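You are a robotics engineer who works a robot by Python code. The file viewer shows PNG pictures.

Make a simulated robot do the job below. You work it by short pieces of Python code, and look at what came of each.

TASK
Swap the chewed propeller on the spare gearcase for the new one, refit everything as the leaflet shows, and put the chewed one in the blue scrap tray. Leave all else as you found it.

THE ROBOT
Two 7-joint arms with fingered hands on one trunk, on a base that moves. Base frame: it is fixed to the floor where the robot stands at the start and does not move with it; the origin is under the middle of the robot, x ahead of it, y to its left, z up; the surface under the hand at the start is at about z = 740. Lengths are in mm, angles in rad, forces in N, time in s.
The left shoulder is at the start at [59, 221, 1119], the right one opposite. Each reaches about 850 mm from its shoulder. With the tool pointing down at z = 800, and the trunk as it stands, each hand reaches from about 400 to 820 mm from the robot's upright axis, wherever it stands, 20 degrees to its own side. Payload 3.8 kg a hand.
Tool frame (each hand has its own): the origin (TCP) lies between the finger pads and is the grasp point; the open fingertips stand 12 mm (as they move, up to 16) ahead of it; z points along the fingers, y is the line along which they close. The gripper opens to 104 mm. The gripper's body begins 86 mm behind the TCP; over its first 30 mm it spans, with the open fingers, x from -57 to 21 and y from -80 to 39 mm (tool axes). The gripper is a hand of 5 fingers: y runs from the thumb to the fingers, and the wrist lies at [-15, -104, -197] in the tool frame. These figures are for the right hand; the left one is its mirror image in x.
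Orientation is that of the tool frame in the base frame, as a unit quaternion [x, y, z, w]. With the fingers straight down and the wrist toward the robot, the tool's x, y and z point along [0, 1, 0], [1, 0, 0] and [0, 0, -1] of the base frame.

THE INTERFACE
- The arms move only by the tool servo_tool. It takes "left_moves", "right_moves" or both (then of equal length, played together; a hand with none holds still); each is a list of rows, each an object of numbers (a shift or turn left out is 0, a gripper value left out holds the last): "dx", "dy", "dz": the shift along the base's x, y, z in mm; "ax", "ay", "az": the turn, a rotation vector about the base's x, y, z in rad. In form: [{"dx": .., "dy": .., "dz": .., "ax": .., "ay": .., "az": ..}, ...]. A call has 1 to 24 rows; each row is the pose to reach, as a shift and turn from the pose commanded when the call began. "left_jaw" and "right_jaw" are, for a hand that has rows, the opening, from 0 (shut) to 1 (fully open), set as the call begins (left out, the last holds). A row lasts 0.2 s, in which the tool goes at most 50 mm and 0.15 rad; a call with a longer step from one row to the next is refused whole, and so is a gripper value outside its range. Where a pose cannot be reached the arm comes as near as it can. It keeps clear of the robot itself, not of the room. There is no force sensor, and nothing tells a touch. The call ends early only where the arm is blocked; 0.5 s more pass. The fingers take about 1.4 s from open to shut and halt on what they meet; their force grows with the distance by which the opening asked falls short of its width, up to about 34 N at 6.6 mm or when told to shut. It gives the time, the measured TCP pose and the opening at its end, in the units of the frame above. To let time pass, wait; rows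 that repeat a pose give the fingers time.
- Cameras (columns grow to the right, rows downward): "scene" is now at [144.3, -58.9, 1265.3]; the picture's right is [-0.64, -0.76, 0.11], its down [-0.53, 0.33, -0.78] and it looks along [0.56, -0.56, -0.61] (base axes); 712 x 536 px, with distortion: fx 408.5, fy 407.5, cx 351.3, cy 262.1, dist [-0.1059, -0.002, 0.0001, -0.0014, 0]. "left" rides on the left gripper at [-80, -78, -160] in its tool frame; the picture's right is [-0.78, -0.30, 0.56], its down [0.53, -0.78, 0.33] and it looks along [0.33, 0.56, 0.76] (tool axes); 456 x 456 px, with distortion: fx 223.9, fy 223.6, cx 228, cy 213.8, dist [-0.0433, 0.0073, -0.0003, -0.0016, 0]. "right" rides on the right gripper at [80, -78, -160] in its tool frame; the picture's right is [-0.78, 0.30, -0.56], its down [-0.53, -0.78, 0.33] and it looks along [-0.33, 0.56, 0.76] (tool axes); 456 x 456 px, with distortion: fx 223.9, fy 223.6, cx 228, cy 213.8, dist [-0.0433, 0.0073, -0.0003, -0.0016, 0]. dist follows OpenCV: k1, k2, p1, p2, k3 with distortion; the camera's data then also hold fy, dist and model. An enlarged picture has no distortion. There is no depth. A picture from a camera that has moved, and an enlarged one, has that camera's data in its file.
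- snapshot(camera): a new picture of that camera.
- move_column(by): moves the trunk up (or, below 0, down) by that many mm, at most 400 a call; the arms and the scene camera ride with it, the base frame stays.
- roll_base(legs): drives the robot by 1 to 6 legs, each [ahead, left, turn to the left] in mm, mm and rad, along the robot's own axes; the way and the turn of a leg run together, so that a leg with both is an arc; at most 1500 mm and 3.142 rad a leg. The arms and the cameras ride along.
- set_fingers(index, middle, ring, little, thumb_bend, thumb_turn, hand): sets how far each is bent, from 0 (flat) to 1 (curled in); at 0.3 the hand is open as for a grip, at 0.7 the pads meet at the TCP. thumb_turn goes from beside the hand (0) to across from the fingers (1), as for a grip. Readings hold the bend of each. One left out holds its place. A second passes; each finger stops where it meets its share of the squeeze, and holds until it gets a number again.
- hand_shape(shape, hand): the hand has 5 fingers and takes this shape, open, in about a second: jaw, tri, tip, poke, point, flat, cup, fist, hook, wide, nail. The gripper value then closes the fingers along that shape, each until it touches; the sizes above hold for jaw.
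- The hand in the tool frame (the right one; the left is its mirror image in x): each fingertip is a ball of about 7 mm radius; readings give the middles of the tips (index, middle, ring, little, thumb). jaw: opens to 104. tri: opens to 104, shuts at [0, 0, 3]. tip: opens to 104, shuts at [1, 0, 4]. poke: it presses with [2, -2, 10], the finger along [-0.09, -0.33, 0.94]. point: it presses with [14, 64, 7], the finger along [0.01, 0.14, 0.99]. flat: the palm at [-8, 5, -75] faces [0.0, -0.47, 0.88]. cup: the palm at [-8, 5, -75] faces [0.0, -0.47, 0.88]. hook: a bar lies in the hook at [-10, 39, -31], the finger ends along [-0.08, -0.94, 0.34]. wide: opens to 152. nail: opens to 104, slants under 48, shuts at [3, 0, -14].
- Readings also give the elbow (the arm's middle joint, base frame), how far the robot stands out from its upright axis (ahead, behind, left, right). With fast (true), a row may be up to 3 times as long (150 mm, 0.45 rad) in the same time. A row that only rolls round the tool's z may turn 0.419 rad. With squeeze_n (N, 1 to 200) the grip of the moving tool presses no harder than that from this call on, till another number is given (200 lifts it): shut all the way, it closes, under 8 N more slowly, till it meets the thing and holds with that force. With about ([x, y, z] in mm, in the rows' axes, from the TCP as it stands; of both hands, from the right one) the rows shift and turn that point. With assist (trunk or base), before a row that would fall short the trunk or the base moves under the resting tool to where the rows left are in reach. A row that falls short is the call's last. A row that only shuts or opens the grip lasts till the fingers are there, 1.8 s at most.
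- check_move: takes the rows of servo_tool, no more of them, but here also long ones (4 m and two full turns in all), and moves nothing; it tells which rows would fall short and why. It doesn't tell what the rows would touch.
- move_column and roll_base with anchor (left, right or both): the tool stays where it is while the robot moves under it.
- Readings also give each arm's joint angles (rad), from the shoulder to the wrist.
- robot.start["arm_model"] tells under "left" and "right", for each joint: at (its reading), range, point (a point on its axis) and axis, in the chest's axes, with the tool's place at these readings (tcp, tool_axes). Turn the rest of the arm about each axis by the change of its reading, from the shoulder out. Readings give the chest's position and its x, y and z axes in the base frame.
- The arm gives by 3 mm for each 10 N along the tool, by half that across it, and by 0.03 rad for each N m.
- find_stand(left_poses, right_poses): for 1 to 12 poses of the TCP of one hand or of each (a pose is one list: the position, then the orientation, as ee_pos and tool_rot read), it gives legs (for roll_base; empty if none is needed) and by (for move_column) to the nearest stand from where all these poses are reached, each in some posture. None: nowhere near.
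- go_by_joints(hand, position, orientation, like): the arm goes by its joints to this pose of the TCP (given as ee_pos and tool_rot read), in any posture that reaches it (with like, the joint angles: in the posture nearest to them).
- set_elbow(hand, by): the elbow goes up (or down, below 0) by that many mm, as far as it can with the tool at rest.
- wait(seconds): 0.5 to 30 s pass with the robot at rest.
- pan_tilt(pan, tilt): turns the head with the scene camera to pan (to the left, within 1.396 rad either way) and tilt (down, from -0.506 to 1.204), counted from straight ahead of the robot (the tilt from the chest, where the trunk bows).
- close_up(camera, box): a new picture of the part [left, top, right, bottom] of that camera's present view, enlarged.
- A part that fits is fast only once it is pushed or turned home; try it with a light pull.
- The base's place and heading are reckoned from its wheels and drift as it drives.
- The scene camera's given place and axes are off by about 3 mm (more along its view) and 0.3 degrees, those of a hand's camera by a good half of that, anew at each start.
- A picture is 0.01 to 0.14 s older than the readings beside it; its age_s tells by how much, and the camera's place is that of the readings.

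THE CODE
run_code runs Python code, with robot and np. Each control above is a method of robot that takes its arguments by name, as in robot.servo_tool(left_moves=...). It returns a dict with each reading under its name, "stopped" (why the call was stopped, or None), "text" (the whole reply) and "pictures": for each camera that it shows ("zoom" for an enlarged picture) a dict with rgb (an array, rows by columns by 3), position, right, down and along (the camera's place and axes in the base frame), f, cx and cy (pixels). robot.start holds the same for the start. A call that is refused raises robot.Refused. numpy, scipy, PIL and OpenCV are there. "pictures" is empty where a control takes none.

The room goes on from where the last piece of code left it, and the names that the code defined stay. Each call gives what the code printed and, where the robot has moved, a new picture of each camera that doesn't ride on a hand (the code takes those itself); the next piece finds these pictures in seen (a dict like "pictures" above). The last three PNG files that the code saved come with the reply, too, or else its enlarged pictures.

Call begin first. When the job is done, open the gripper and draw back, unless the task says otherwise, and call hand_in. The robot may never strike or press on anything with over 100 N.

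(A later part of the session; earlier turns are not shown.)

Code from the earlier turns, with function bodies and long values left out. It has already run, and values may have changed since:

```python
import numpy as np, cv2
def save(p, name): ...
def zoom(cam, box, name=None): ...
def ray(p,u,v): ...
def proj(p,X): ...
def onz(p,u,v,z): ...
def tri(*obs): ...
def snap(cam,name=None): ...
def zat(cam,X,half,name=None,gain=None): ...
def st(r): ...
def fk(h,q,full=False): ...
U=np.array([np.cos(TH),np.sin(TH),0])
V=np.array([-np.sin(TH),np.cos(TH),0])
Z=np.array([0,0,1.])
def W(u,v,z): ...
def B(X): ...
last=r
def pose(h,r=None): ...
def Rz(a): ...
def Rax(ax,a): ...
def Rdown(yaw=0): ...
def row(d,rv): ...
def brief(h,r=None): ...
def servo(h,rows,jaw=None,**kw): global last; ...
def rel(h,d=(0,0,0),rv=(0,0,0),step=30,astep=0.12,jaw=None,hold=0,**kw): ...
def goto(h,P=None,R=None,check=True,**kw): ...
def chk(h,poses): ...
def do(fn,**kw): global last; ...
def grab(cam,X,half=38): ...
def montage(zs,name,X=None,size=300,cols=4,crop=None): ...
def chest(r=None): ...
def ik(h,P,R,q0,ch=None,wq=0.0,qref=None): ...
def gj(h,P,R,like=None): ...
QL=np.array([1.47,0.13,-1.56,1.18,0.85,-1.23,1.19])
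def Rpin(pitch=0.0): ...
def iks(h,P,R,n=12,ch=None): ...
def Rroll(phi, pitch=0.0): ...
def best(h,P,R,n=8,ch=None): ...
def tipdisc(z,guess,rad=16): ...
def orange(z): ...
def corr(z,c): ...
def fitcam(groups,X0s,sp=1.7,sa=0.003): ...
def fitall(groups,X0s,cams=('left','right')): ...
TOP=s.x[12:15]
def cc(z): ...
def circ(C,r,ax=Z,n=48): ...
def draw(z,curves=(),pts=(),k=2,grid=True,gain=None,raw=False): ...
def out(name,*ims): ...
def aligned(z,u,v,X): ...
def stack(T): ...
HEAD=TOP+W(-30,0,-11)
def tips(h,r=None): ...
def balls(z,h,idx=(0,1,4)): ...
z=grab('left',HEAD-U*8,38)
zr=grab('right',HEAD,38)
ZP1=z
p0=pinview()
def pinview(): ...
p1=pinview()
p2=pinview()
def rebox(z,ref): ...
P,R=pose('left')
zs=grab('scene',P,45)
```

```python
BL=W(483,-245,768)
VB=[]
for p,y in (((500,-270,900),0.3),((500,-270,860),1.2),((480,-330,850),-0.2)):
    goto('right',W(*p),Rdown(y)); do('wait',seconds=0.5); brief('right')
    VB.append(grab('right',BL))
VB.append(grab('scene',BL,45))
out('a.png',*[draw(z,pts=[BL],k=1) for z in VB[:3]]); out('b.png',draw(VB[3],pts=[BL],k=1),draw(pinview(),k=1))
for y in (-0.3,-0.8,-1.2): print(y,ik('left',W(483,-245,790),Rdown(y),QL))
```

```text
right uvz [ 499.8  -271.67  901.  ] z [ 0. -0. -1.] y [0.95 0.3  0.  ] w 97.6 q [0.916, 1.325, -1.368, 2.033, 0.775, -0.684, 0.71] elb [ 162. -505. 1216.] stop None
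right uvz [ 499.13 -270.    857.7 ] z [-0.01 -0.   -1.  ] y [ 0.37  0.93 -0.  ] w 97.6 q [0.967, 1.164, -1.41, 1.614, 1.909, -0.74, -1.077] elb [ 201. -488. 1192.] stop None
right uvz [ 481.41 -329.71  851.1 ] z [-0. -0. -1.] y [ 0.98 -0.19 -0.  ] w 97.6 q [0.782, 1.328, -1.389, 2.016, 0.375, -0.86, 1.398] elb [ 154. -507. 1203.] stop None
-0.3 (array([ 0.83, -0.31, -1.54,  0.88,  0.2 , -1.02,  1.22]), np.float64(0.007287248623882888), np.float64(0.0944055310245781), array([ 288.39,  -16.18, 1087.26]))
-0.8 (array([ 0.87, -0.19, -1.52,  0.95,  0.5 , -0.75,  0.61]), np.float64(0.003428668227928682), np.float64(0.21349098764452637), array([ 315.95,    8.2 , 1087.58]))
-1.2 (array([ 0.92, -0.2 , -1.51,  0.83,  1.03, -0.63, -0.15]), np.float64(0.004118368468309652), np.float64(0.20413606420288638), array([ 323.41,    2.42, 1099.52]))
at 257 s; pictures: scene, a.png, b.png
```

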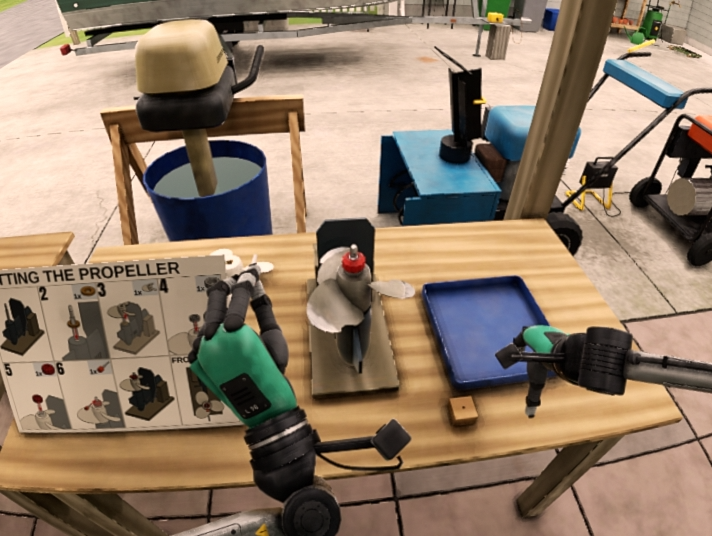

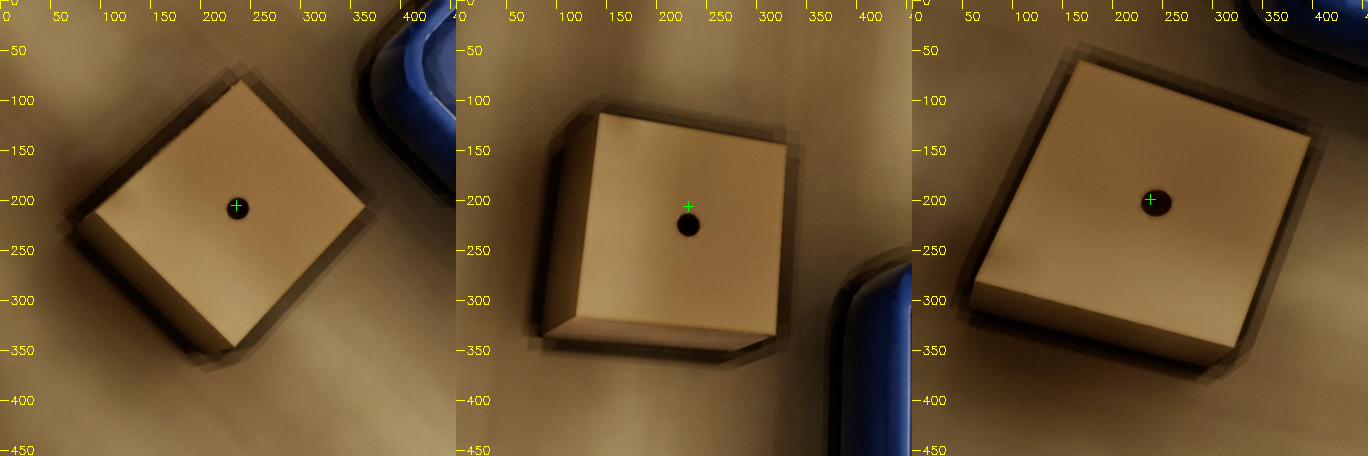

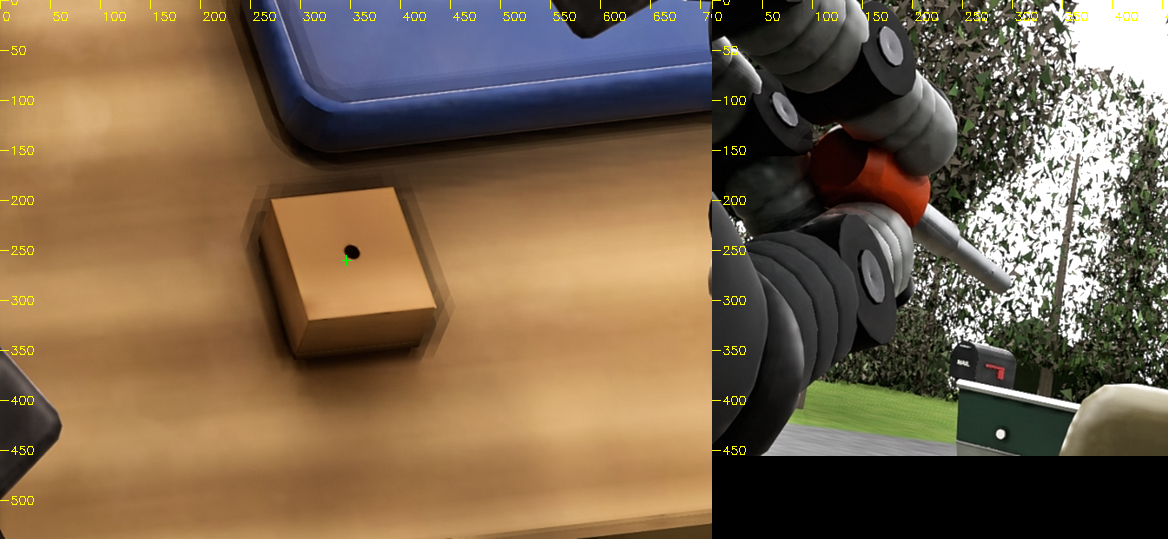

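```python
print(last['left_fingertips'],last['left_bend'],last['left_grip_width'])
p1=pinview()
servo('left',[row((0,0,0),(0,0,0))],squeeze_n=6)
print(last['left_fingertips'],last['left_bend'],last['left_grip_width'])
p2=pinview()
P,R=pose('left'); zs=grab('scene',P,45)
out('a.png',draw(p1,k=1),draw(p2,k=1)); out('b.png',draw(zs,k=1))
HB,e=tri((cc(VB[0]),237.5,208.5),(cc(VB[1]),232.5,225),(cc(VB[2]),244.5,203)); print(B(HB),e)
print(B(onz(cc(VB[2]),229,203,HB[2])),B(onz(cc(VB[2]),260,203,HB[2])))
```

```text
[[-10.1, 11.5, 5.5], [10.1, 2.6, 1.5], [25.2, -3.6, -66.1], [37.1, -6.1, -71.3], [1.6, -4.4, 0.5]] [0.64, 0.72, 1.0, 1.0, 0.71, 1.0] 0.3
[[-10.5, 11.0, 6.4], [8.8, 2.9, 1.6], [25.2, -3.6, -66.1], [37.1, -6.1, -71.3], [1.3, -5.4, 2.6]] [0.63, 0.72, 1.0, 1.0, 0.71, 1.0] 0.2
[ 485.22 -246.51  760.34] [0.3, 0.83, 0.53]
[ 483.88 -244.17  760.34] [ 485.46 -248.73  760.34]
at 262 s; pictures: scene, a.png, b.png
```

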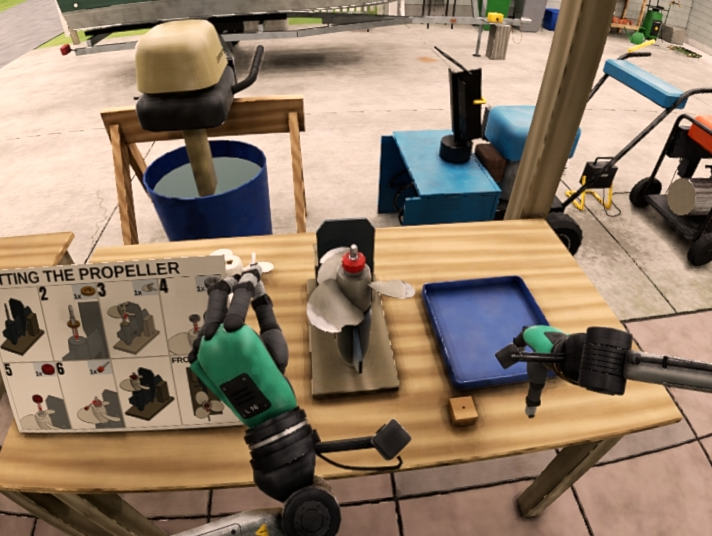

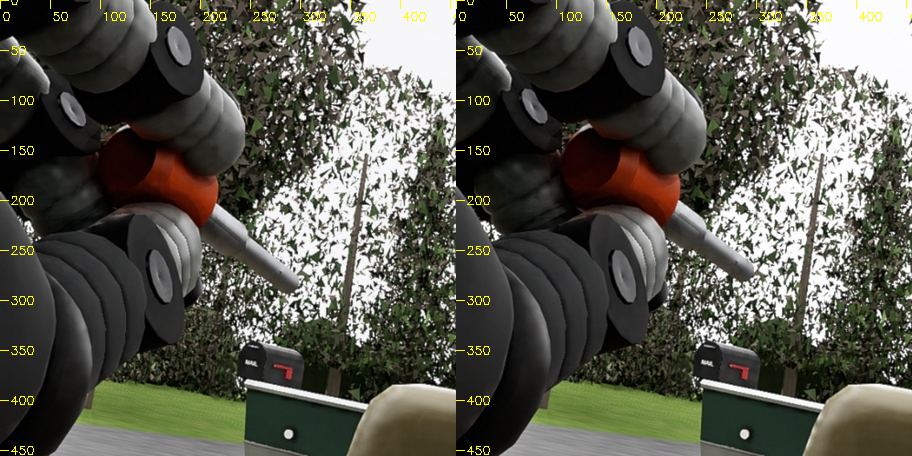

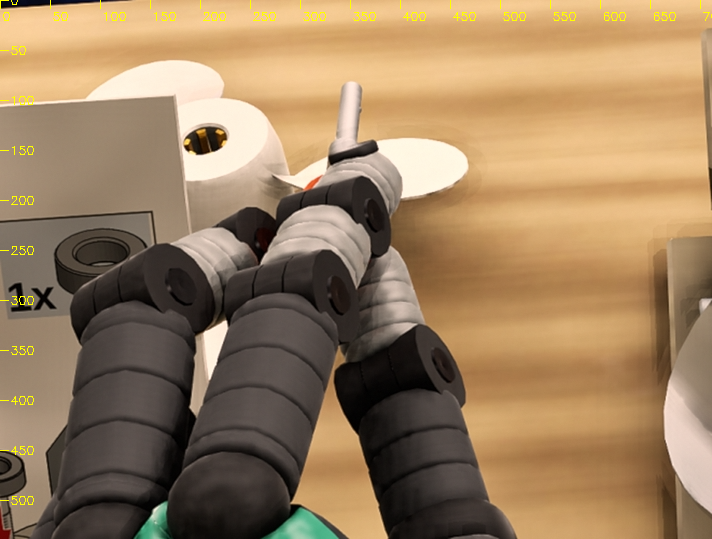

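```python
goto('right',W(540,-430,880),Rdown(1.2),step=48,astep=0.145); brief('right')
goto('left',W(440,-110,1060),Rdown(-0.8),step=45,astep=0.14); brief('left')
goto('left',W(470,-246,900),None,step=45); brief('left')
goto('left',HB+Z*62,None,step=25); brief('left'); print(last['left_fingertips'])
z=pinview(); zr=grab('right',HB+Z*20,38); zs=grab('scene',HB+Z*20,45)
out('a.png',draw(z,pts=[HB],k=1.5),draw(zr,pts=[HB],k=1.5)); out('b.png',draw(zs,pts=[HB],k=1))
```

```text
right uvz [ 539.46 -429.14  880.4 ] z [ 0.  0. -1.] y [0.36 0.93 0.  ] w 97.6 q [1.021, 1.129, -1.325, 1.077, 2.196, -1.1, -1.562] elb [ 213. -483. 1200.] stop None
left uvz [ 439.48 -108.38 1057.5 ] z [-0. -0. -1.] y [ 0.7  -0.72 -0.  ] w 0.2 q [1.028, 0.319, -1.122, 2.032, 0.763, -1.482, 0.62] elb [ 327.  278. 1133.] stop None
left uvz [ 470.6  -242.99  900.6 ] z [-0.01 -0.   -1.  ] y [ 0.7  -0.72 -0.  ] w 0.2 q [0.991, -0.077, -1.443, 1.337, 0.562, -1.047, 0.665] elb [ 321.  158. 1112.] stop None
left uvz [ 485.48 -249.72  821.5 ] z [-0. -0. -1.] y [ 0.7  -0.72 -0.  ] w 0.2 q [0.949, -0.169, -1.552, 1.037, 0.567, -0.806, 0.644] elb [ 309.  133. 1106.] stop None
[[-10.9, 7.7, 4.7], [9.8, 4.1, 2.3], [25.2, -3.6, -66.1], [37.1, -6.1, -71.3], [2.2, -5.6, 1.5]]
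at 277 s; pictures: scene, a.png, b.png
```

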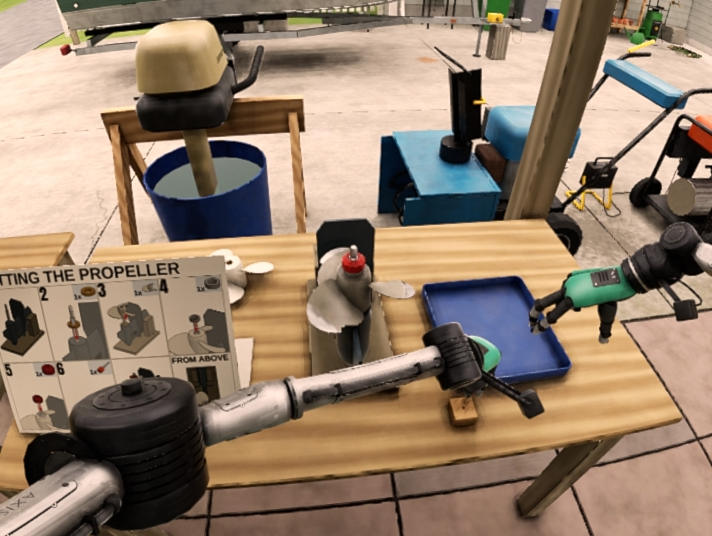

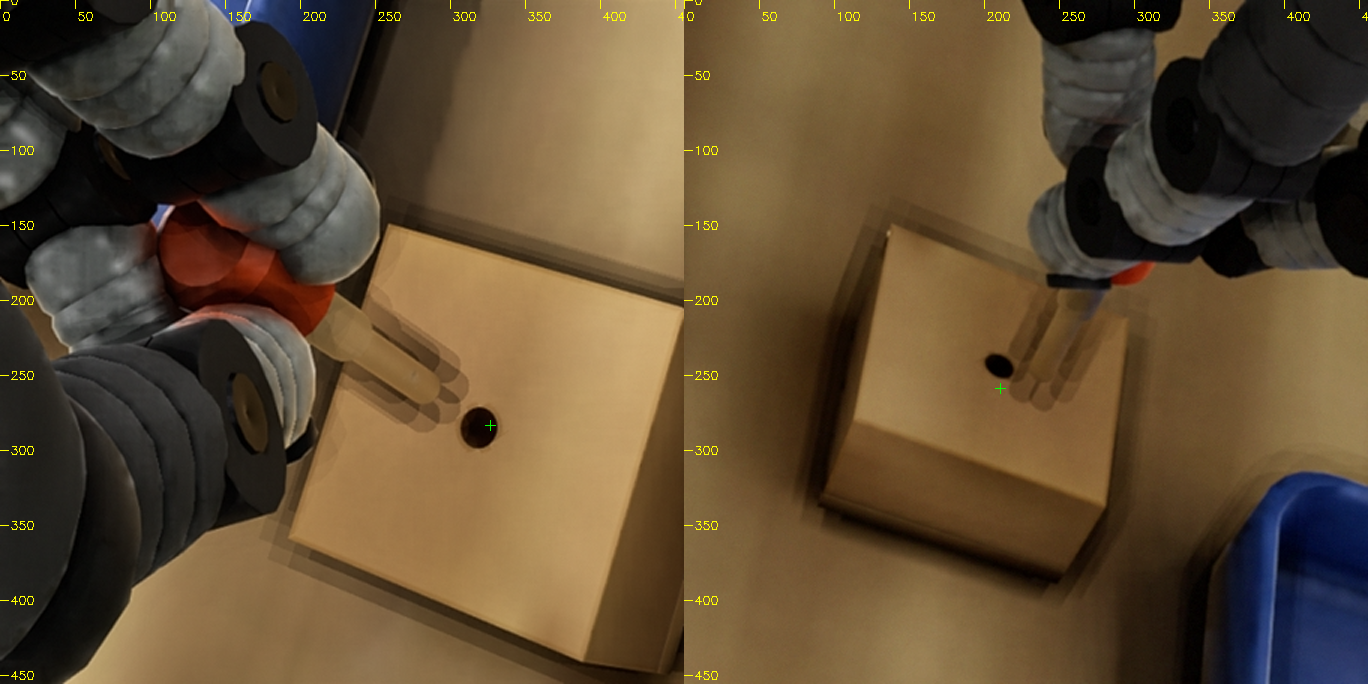

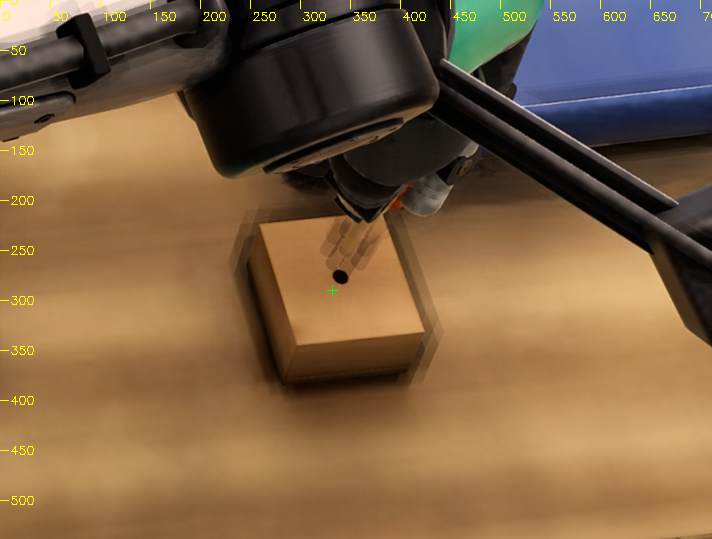

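```python
H,e=tri((cc(z),318.7,285),(cc(zr),210,244)); print(B(H),e)
al=aligned(z,318.7,285,H); ar=aligned(zr,210,244,H); as_=aligned(zs,340,277,H)
T,e=tri((al,284,260),(ar,239,247)); print('tip',B(T-H),e,proj(as_,T))
def axis_from(lines):
    N=[]
    for zz,a,b in lines:
        n=np.cross(ray(zz,*a)[1],ray(zz,*b)[1]); N.append(n/np.linalg.norm(n))
    d=np.linalg.svd(np.array(N))[2][-1]; return d
d=axis_from([(al,(210,211),(284,260)),(ar,(266,195),(239,247))]); d*=-np.sign(d[2]); print('axis',B(d))
P,R=pose('left'); print('tip in tool',R.T@(T-P),'head',R.T@(T-d*45.5-P))
def crop(z,box,k=4,gain=None,**kw):
    x0,y0,x1,y1=box; o=dict(z); o['rgb']=z['rgb'][y0:y1,x0:x1]; o['cx']=z['cx']-x0;o['cy']=z['cy']-y0
    im=draw(o,k=k,grid=False,gain=gain,**kw)
    for t in range((x0//20+1)*20,x1,20):
        T_=int((t-x0+0.5)*k); cv2.line(im,(T_,0),(T_,8),(255,255,0),1); cv2.putText(im,str(t),(T_-10,20),0,0.4,(255,255,0),1)
    for t in range((y0//20+1)*20,y1,20):
        T_=int((t-y0+0.5)*k); cv2.line(im,(0,T_),(8,T_),(255,255,0),1); cv2.putText(im,str(t),(10,T_+4),0,0.4,(255,255,0),1)
    return im
def pinwire(T,d): return [circ(T,2,d),circ(T-d*21.5,3,d),circ(T-d*37,3,d),circ(T-d*39,7,d),circ(T-d*52.5,7,d)]
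out('a.png',crop(al,(180,170,340,330),curves=pinwire(T,d),raw=True,gain=1.3),crop(ar,(170,150,330,310),curves=pinwire(T,d),raw=True,gain=2.5))
```

```text
[ 483.94 -245.86  765.02] [0.31, 0.31]
tip [ 5.62 -1.96  4.91] [0.29, 0.29] [343.75 251.59]
axis [ 0.03  0.11 -0.99]
tip in tool [ 4.43  1.61 51.55] head [-0.1   4.35  6.36]
at 277 s; pictures: a.png
```

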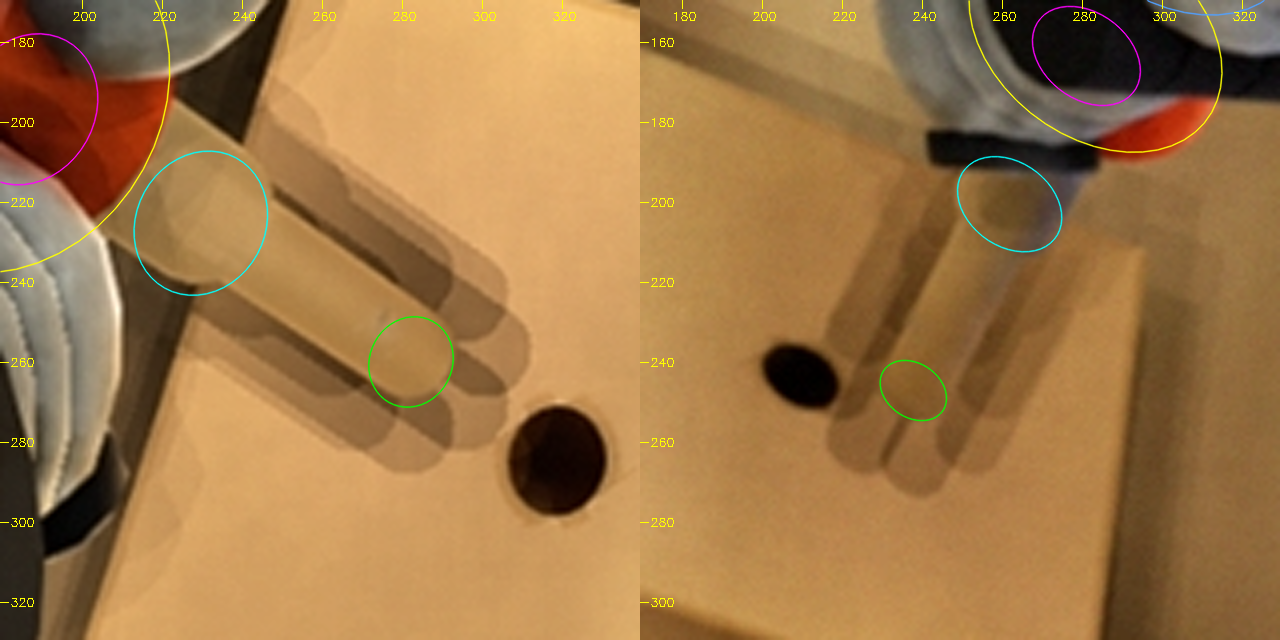

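```python
def rot_about(h,X,rv,shift=(0,0,0),**kw):
    P,R=pose(h); off=np.array(X)-P
    n=int(max(1,np.ceil(np.linalg.norm(rv)/kw.pop('astep',0.05)),np.ceil(np.linalg.norm(shift)/kw.pop('step',5))))
    rows=[row(np.array(shift)*(i+1)/n,np.array(rv)*(i+1)/n) for i in range(n)]
    return servo(h,rows,about=[float(x) for x in off],**kw)
def rv_between(a,b):
    c=np.cross(a,b); s=np.linalg.norm(c)
    return c/s*np.arctan2(s,np.dot(a,b)) if s>1e-9 else np.zeros(3)
sh=H-T; sh[2]=0
rot_about('left',T,rv_between(d,-Z),sh); brief('left'); print(last['left_fingertips'])
z=pinview(); zr=grab('right',H+Z*15,38)
def darkspot(z,g,r=22):
    G=cv2.GaussianBlur(z['rgb'].astype(float).mean(2),(0,0),1); yy,xx=np.mgrid[:G.shape[0],:G.shape[1]]
    m=np.hypot(xx-g[0],yy-g[1])<r; lo=G[m].min(); hi=np.percentile(G[m],80)
    m&=G<(lo*0.6+hi*0.4); return xx[m].mean(),yy[m].mean()
def around(z,X,half=80):
    u,v=proj(cc(z),X); h,w=z['rgb'].shape[:2]
    u=int(min(max(u,half),w-half)); v=int(min(max(v,half),h-half)); return (u-half,v-half,u+half,v+half)
out('a.png',crop(z,around(z,H+Z*10),gain=1.3),crop(zr,around(zr,H+Z*10),gain=2.5))
```

```text
left uvz [ 481.16 -241.65  823.2 ] z [-0.02 -0.11 -0.99] y [ 0.7  -0.71  0.06] w 0.2 q [0.927, -0.066, -1.545, 1.145, 0.564, -0.716, 0.689] elb [ 309.  163. 1094.] stop None
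[[-10.9, 7.7, 4.7], [9.8, 4.1, 2.3], [25.2, -3.6, -66.1], [37.1, -6.1, -71.3], [2.2, -5.6, 1.5]]
at 281 s; pictures: scene, a.png
```

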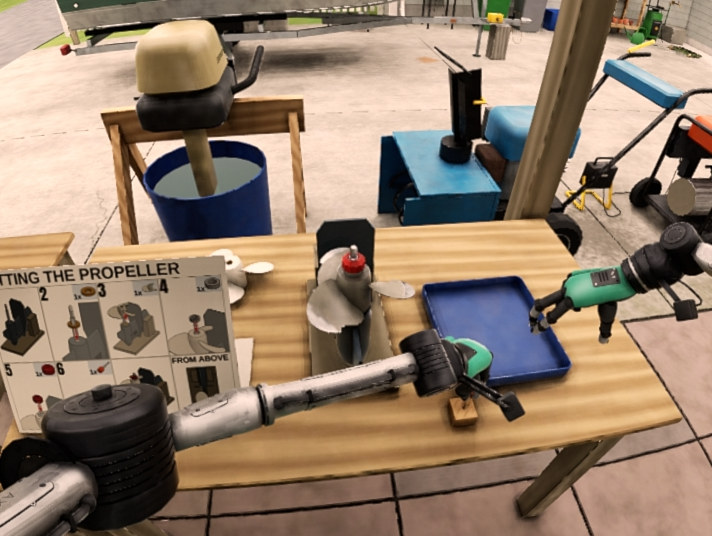

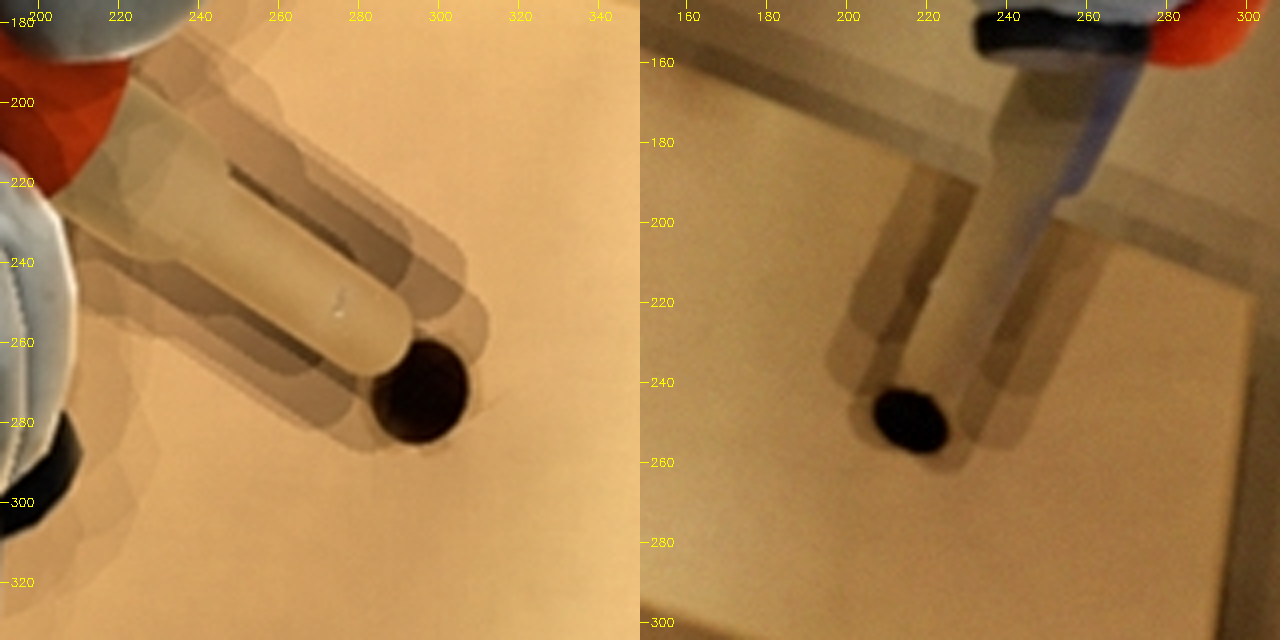

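```python
al=aligned(z,295.5,272.2,H); ar=aligned(zr,216,249.7,H)
T,e=tri((al,282.5,257),(ar,224.5,236)); print('tip',B(T-H),e)
sh=H-T; sh[2]=-(T-H)[2]+2.5
rel('left',sh,step=2); brief('left')
z=pinview(); zr=grab('right',H+Z*15,38)
out('a.png',crop(z,around(z,H+Z*10),gain=1.3),crop(zr,around(zr,H+Z*10),gain=2.5))
```

```text
tip [ 0.04 -0.95  6.91] [0.17, 0.17]
left uvz [ 480.46 -240.43  818.4 ] z [-0.02 -0.11 -0.99] y [ 0.7  -0.72  0.06] w 0.2 q [0.92, -0.068, -1.546, 1.136, 0.56, -0.709, 0.688] elb [ 305.  164. 1092.] stop None
at 286 s; pictures: scene, a.png
```

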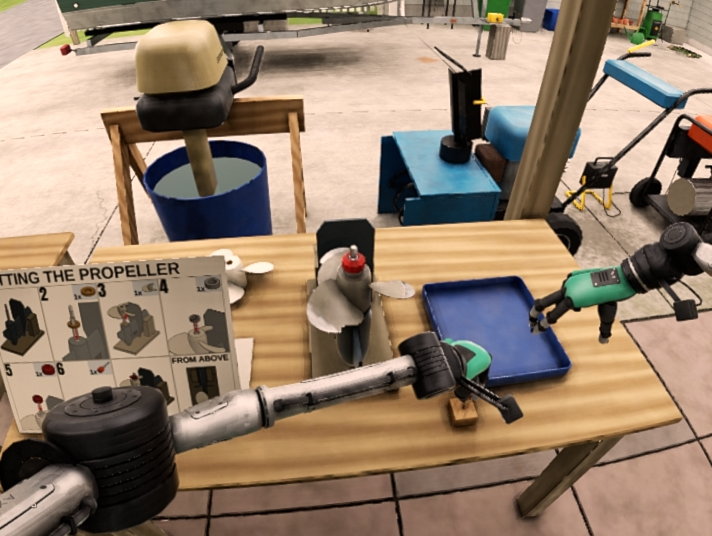

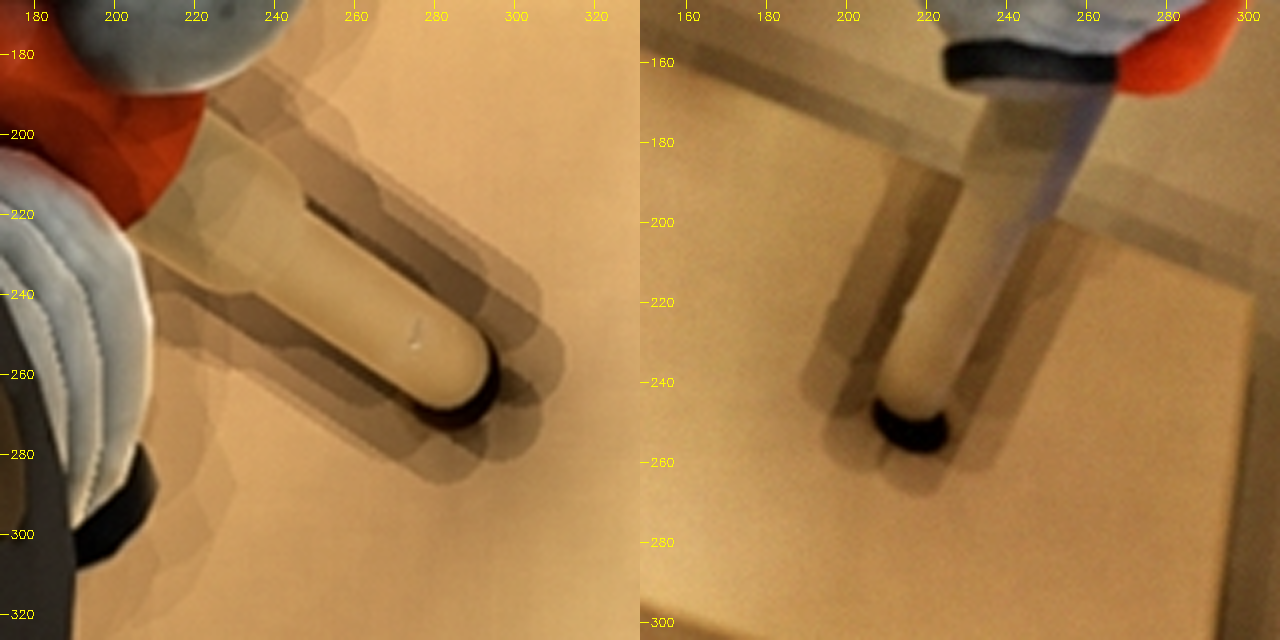

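```python
al=aligned(z,284,260.8,H); ar=aligned(zr,216,249.7,H)
T,e=tri((al,282.5,257.3),(ar,217,242)); print('tip',B(T-H),e)
sh=H-T; sh[2]=0
rel('left',sh); rel('left',-Z*9,step=1.5); brief('left'); print(last['left_fingertips'])
z=pinview(); zr=grab('right',H+Z*15,38)
out('a.png',crop(z,around(z,H+Z*15,110),k=3,gain=1.3),crop(zr,around(zr,H+Z*15,110),k=3,gain=2.5))
```

```text
tip [-0.75 -0.12  2.84] [0.2, 0.2]
left uvz [ 481.81 -240.85  808.7 ] z [-0.03 -0.11 -0.99] y [ 0.7  -0.72  0.06] w 0.2 q [0.908, -0.082, -1.55, 1.096, 0.559, -0.682, 0.677] elb [ 300.  156. 1092.] stop None
[[-10.9, 7.7, 4.7], [9.8, 4.1, 2.3], [25.2, -3.6, -66.1], [37.1, -6.1, -71.3], [2.2, -5.6, 1.5]]
at 292 s; pictures: scene, a.png
```

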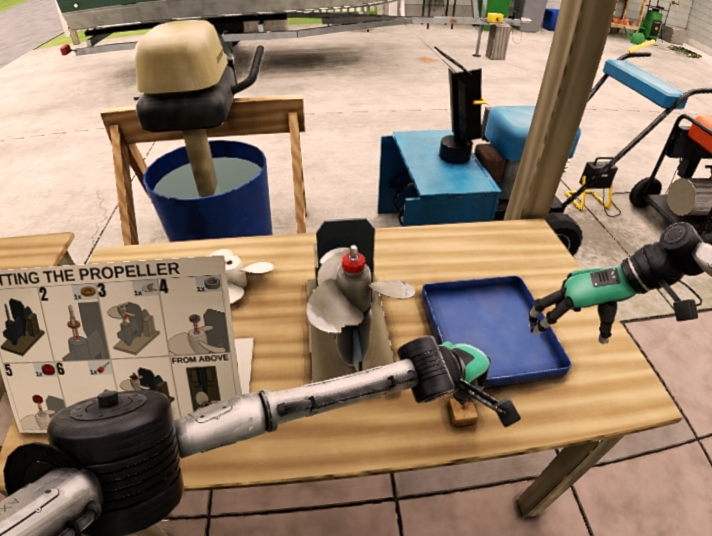

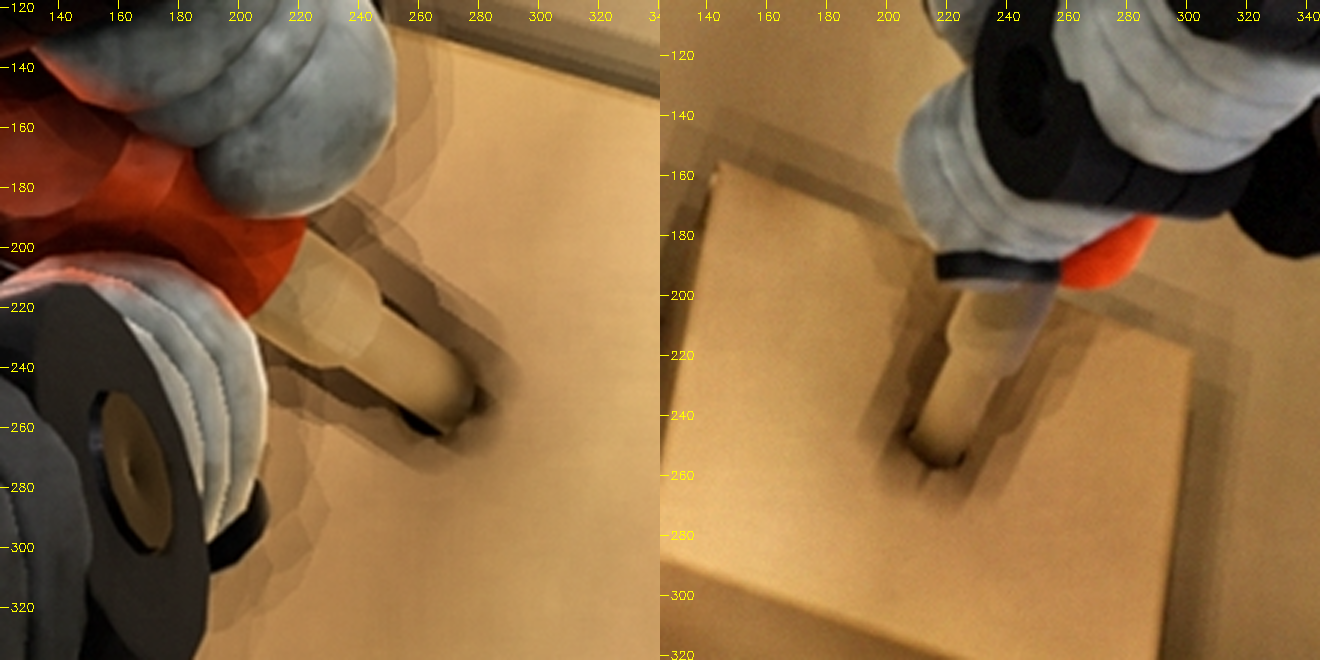

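```python
rel('left',-Z*12,step=2); brief('left'); print(last['left_fingertips'])
z=pinview(); zr=grab('right',H+Z*15,38)
out('a.png',crop(z,around(z,H+Z*15,110),k=3,gain=1.3),crop(zr,around(zr,H+Z*15,110),k=3,gain=2.5))
```

```text
left uvz [ 481.55 -241.28  796.3 ] z [-0.03 -0.11 -0.99] y [ 0.7  -0.72  0.06] w 0.2 q [0.892, -0.098, -1.555, 1.052, 0.553, -0.653, 0.668] elb [ 297.  155. 1087.] stop None
[[-10.9, 7.7, 4.7], [9.8, 4.1, 2.3], [25.2, -3.6, -66.1], [37.1, -6.1, -71.3], [2.2, -5.6, 1.5]]
at 297 s; pictures: scene, a.png
```

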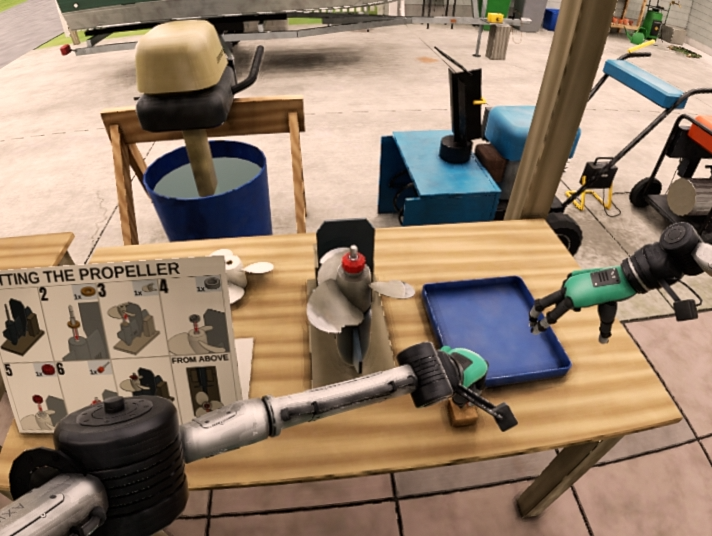

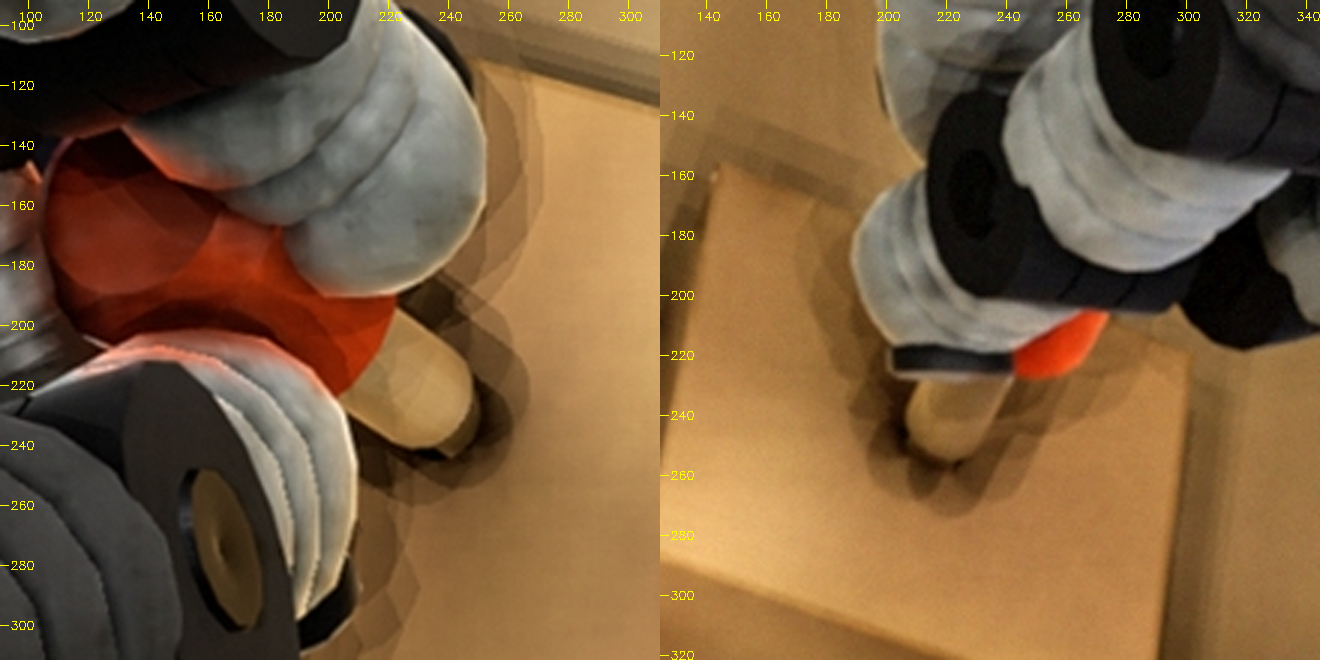

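```python
rel('left',-Z*1.5)
servo('left',[row((0,0,0),(0,0,0))],jaw=34/104); brief('left')
rel('left',Z*50,step=10); brief('left')
HB=H.copy()
z=grab('left',H+Z*15,38); zr=grab('right',H+Z*15,38)
out('a.png',draw(z,k=1.3),draw(zr,k=1.3))
```

```text
left uvz [ 481.05 -240.83  797.2 ] z [-0.02 -0.11 -0.99] y [ 0.7  -0.72  0.06] w 33.4 q [0.888, -0.099, -1.555, 1.049, 0.55, -0.649, 0.668] elb [ 298.  150. 1084.] stop None
left uvz [ 481.4  -239.83  845.9 ] z [-0.02 -0.11 -0.99] y [ 0.7  -0.71  0.06] w 33.4 q [0.962, -0.038, -1.531, 1.225, 0.583, -0.775, 0.703] elb [ 311.  167. 1101.] stop None
at 305 s; pictures: scene, a.png
```

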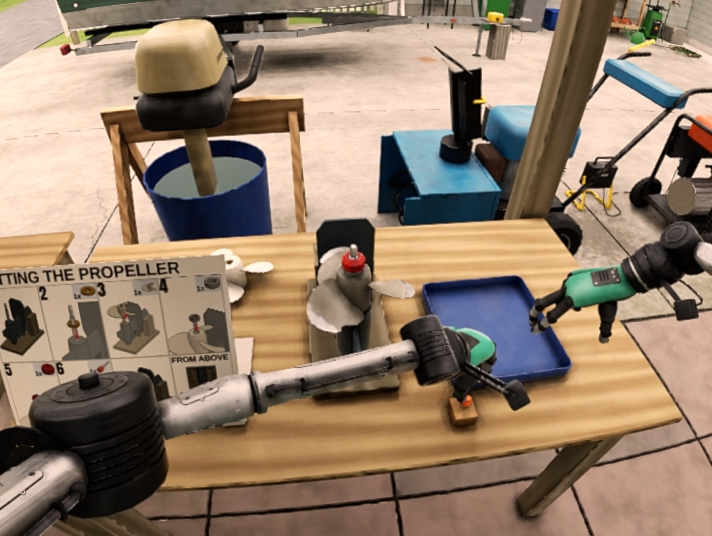

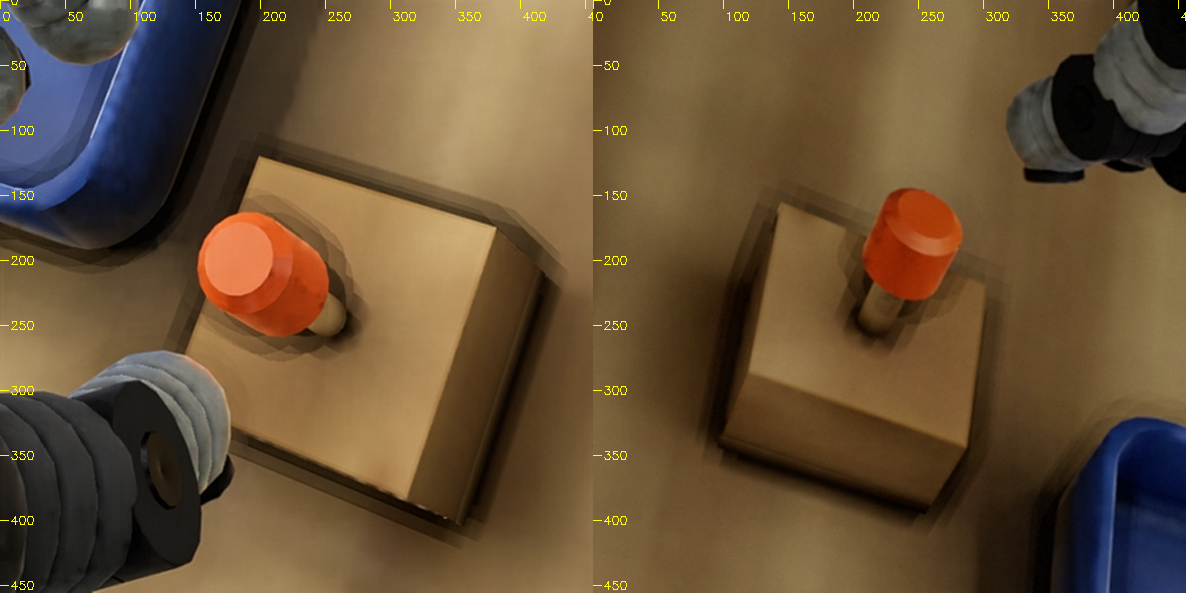

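```python
zc=cc(z); Bt=onz(zc,382,175,765); o,dd=ray(zc,423,215); t=np.linalg.lstsq(dd[:2,None],(Bt-o)[:2],rcond=None)[0][0]; print('table z',(o+t*dd)[2], B(Bt))
goto('left',W(440,-200,960),None); 
goto('left',W(420,-40,1080),Rax(V,-0.5)@Rdown(-0.3)); brief('left')
NUT=TOP-Z*30
RO=Rroll(0,0.35); PO=NUT-RO@np.array([-125,0,110]); print(B(PO))
goto('left',PO,RO); brief('left')
goto('right',W(560,-330,1100),Rdown(0.3)); brief('right')
goto('right',NUT+Z*75,Rdown(-0.5),jaw=58/104); do('wait',seconds=0.5); brief('right')
z=grab('left',NUT+Z*15,38); zr=grab('right',NUT,38)
out('a.png',draw(z,stack(TOP)[:2],k=1.4),draw(zr,stack(TOP)[:2],k=1.4))
```

```text
table z 736.0281706474948 [ 464.59 -266.54  765.  ]
left uvz [ 419.81  -40.63 1079.3 ] z [ 0.48 -0.   -0.88] y [ 0.84 -0.3   0.46] w 33.4 q [1.087, 0.475, -1.491, 2.445, -0.021, -1.782, 1.248] elb [ 323.  317. 1142.] stop None
[ 500.31   58.73 1050.33]
left uvz [ 500.84   59.71 1052.5 ] z [ 0.94  0.   -0.34] y [ 0.34 -0.    0.94] w 33.4 q [0.977, 0.733, -1.854, 2.145, -1.082, -1.674, 1.824] elb [ 268.  385. 1132.] stop None
right uvz [ 560.18 -328.88 1101.5 ] z [ 0.01 -0.01 -1.  ] y [0.96 0.29 0.  ] w 97.6 q [1.33, 1.372, -1.204, 1.909, 1.384, -1.051, 0.265] elb [ 166. -513. 1262.] stop None
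right uvz [ 604.8   -67.08 1087.8 ] z [ 0.    0.01 -1.  ] y [ 0.88 -0.48 -0.  ] w 57.5 q [1.492, 0.426, -1.405, 1.634, 0.829, -1.74, 1.6] elb [ 362. -324. 1246.] stop None
at 319 s; pictures: scene, a.png
```

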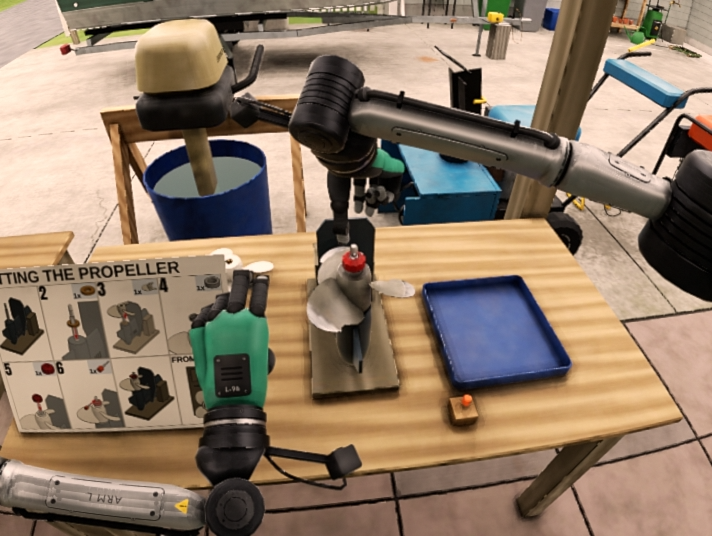

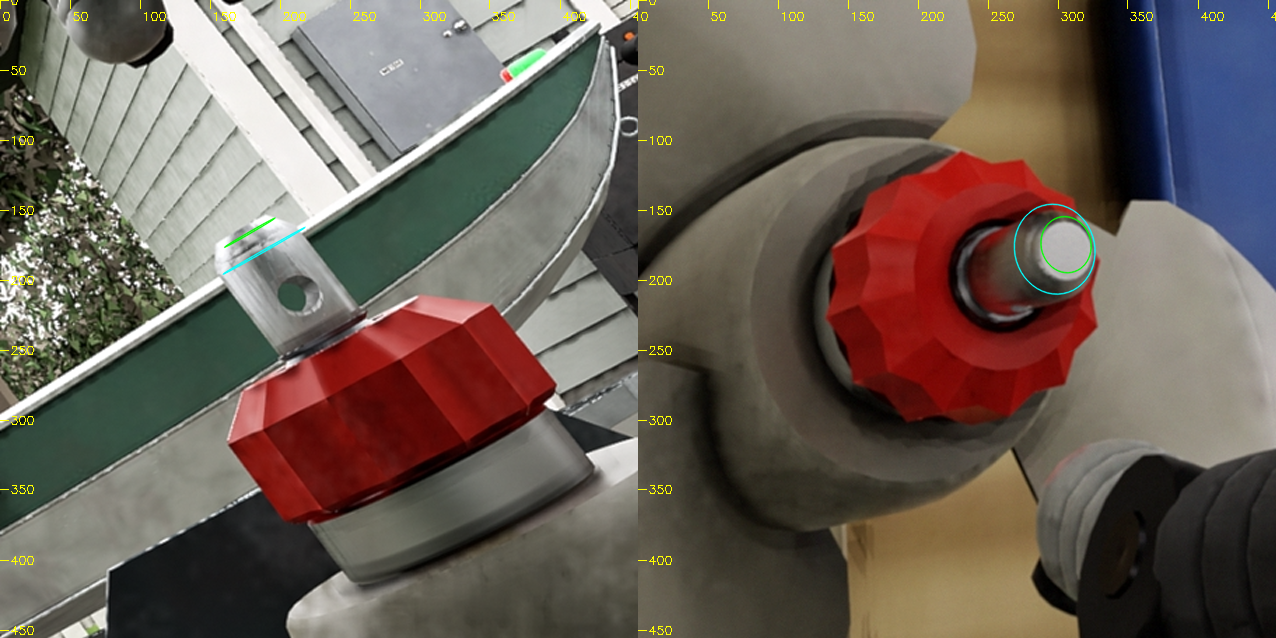

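```python
def rect(z,X,half=35,ppm=8,up=Z,gain=None,raw=False,plane=None,grid=True,curves=(),tick=10):
    zz=z if raw else cc(z); X=np.array(X,float)
    hx,hy=(half,half) if np.isscalar(half) else half
    if plane is None:
        n=X-zz['position']; n/=np.linalg.norm(n)
        ex=np.cross(n,up); ex/=np.linalg.norm(ex); ey=np.cross(ex,n)
    else: ex,ey=plane
    nx,ny=int(2*hx*ppm),int(2*hy*ppm)
    gx,gy=np.meshgrid((np.arange(nx)+0.5)/ppm-hx,hy-(np.arange(ny)+0.5)/ppm)
    p=proj(zz,X+gx.reshape(-1,1)*ex+gy.reshape(-1,1)*ey).astype(np.float32)
    im=cv2.remap(z['rgb'],p[:,0].reshape(ny,nx),p[:,1].reshape(ny,nx),cv2.INTER_CUBIC)
    if gain is None: gain=1.8 if z.get('cam')=='right' else 1
    im=np.clip(im*float(gain),0,255).astype(np.uint8)
    cols=[(0,255,0),(0,255,255),(255,0,255),(255,255,0),(80,160,255)]
    nn=np.cross(ex,ey)
    for i,c in enumerate(curves):
        D=np.array(c)-zz['position']; Q=zz['position']+D*(((X-zz['position'])@nn)/(D@nn))[:,None]-X
        q=np.stack([(Q@ex+hx)*ppm-0.5,(hy-Q@ey)*ppm-0.5],1)
        cv2.polylines(im,[np.round(q*16).astype(np.int32)],False,cols[i%5],1,cv2.LINE_AA,4)
    if grid:
        for t in range(-(int(hx)//tick)*tick,int(hx)+1,tick):
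            x=int((t+hx)*ppm); cv2.line(im,(x,0),(x,8),(255,255,0),1); cv2.putText(im,str(t),(x-8,20),0,0.4,(255,255,0),1)
            for s_ in range(-(int(hy)//tick)*tick,int(hy)+1,tick): cv2.circle(im,(x,int((hy-s_)*ppm)),1,(0,255,255),-1)
        for t in range(-(int(hy)//tick)*tick,int(hy)+1,tick):
            y=int((hy-t)*ppm); cv2.line(im,(0,y),(8,y),(255,255,0),1); cv2.putText(im,str(t),(10,y+4),0,0.4,(255,255,0),1)
    return im
z=grab('left',TOP-Z*25,42); print(B(z['position']))
SIDE0=z
zs=grab('scene',TOP-Z*25,45)
out('a.png',rect(z,TOP-Z*20,(32,36),ppm=10),rect(zs,TOP-Z*20,(32,36),ppm=10))
```

```text
[ 324.14  -20.33 1033.2 ]
at 319 s; pictures: a.png
```

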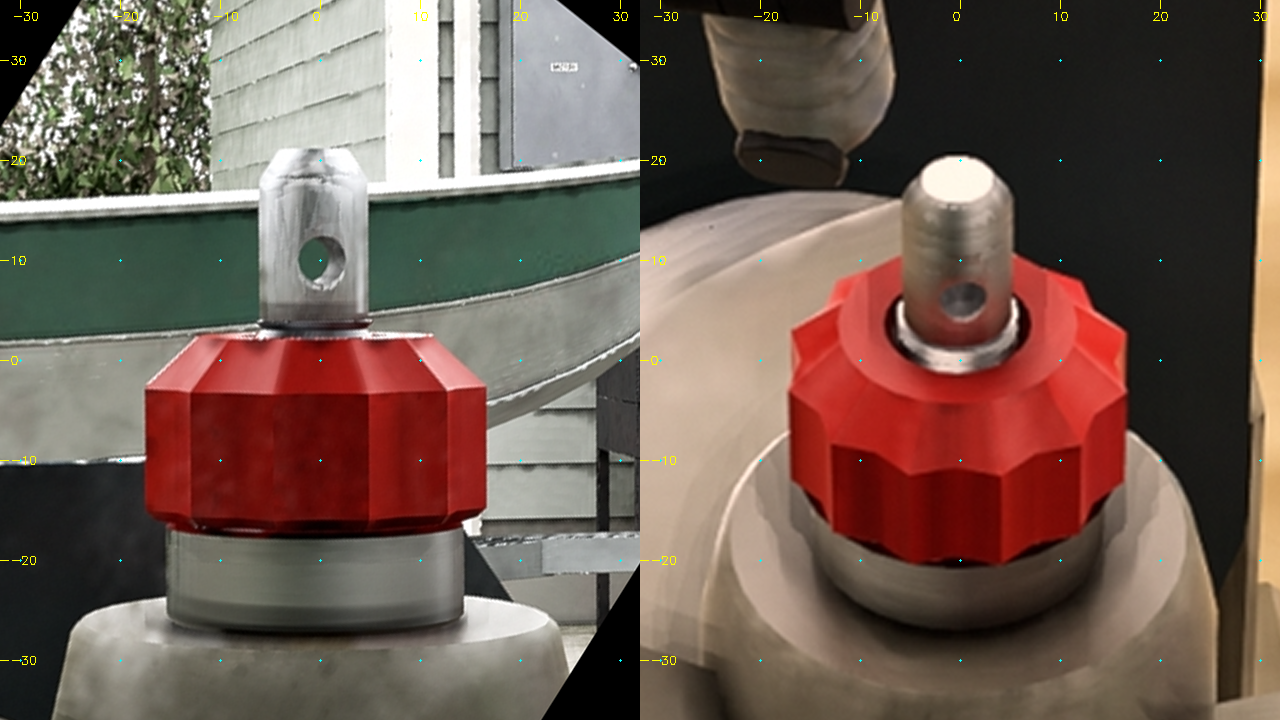

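```python
def fkpose(h,r=None):
    r=r or last; C,CA=chest(r); P,R=fk(h,r[h+'_joint angles']); return C+CA@P,CA@R
goto('right',NUT+Z*30,Rdown(-0.5),step=15); brief('right'); print(B(fkpose('right')[0]))
goto('right',NUT+Z*4.5,None,step=6); do('wait',seconds=0.5); brief('right'); print(B(fkpose('right')[0]), last['right_fingertips'])
z=grab('left',NUT+Z*10,50); zr=grab('right',NUT,50); zs=grab('scene',NUT,45)
out('a.png',rect(z,NUT,(50,36),ppm=6),rect(zs,NUT,(50,36),ppm=6)); out('b.png',rect(zr,NUT,(50,50),ppm=7,plane=(-V,U),curves=balls(zr,'right')+[circ(NUT+Z*6,17.5)]))
```

```text
right uvz [ 603.68  -66.99 1041.7 ] z [-0.  0. -1.] y [ 0.88 -0.48 -0.  ] w 57.5 q [1.421, 0.421, -1.447, 1.627, 0.763, -1.688, 1.632] elb [ 358. -322. 1228.] stop None
[ 603.77  -67.17 1043.3 ]
right uvz [ 602.79  -64.76 1016.5 ] z [-0. -0. -1.] y [ 0.88 -0.48 -0.  ] w 57.5 q [1.379, 0.417, -1.468, 1.616, 0.726, -1.656, 1.653] elb [ 355. -325. 1216.] stop None
[ 602.7   -66.23 1017.49] [[8.0, 35.9, 4.1], [-8.7, 36.3, 5.0], [-23.3, -6.9, -55.1], [-37.3, -7.3, -61.2], [0.1, -37.2, 3.2]]
at 322 s; pictures: scene, a.png, b.png
```

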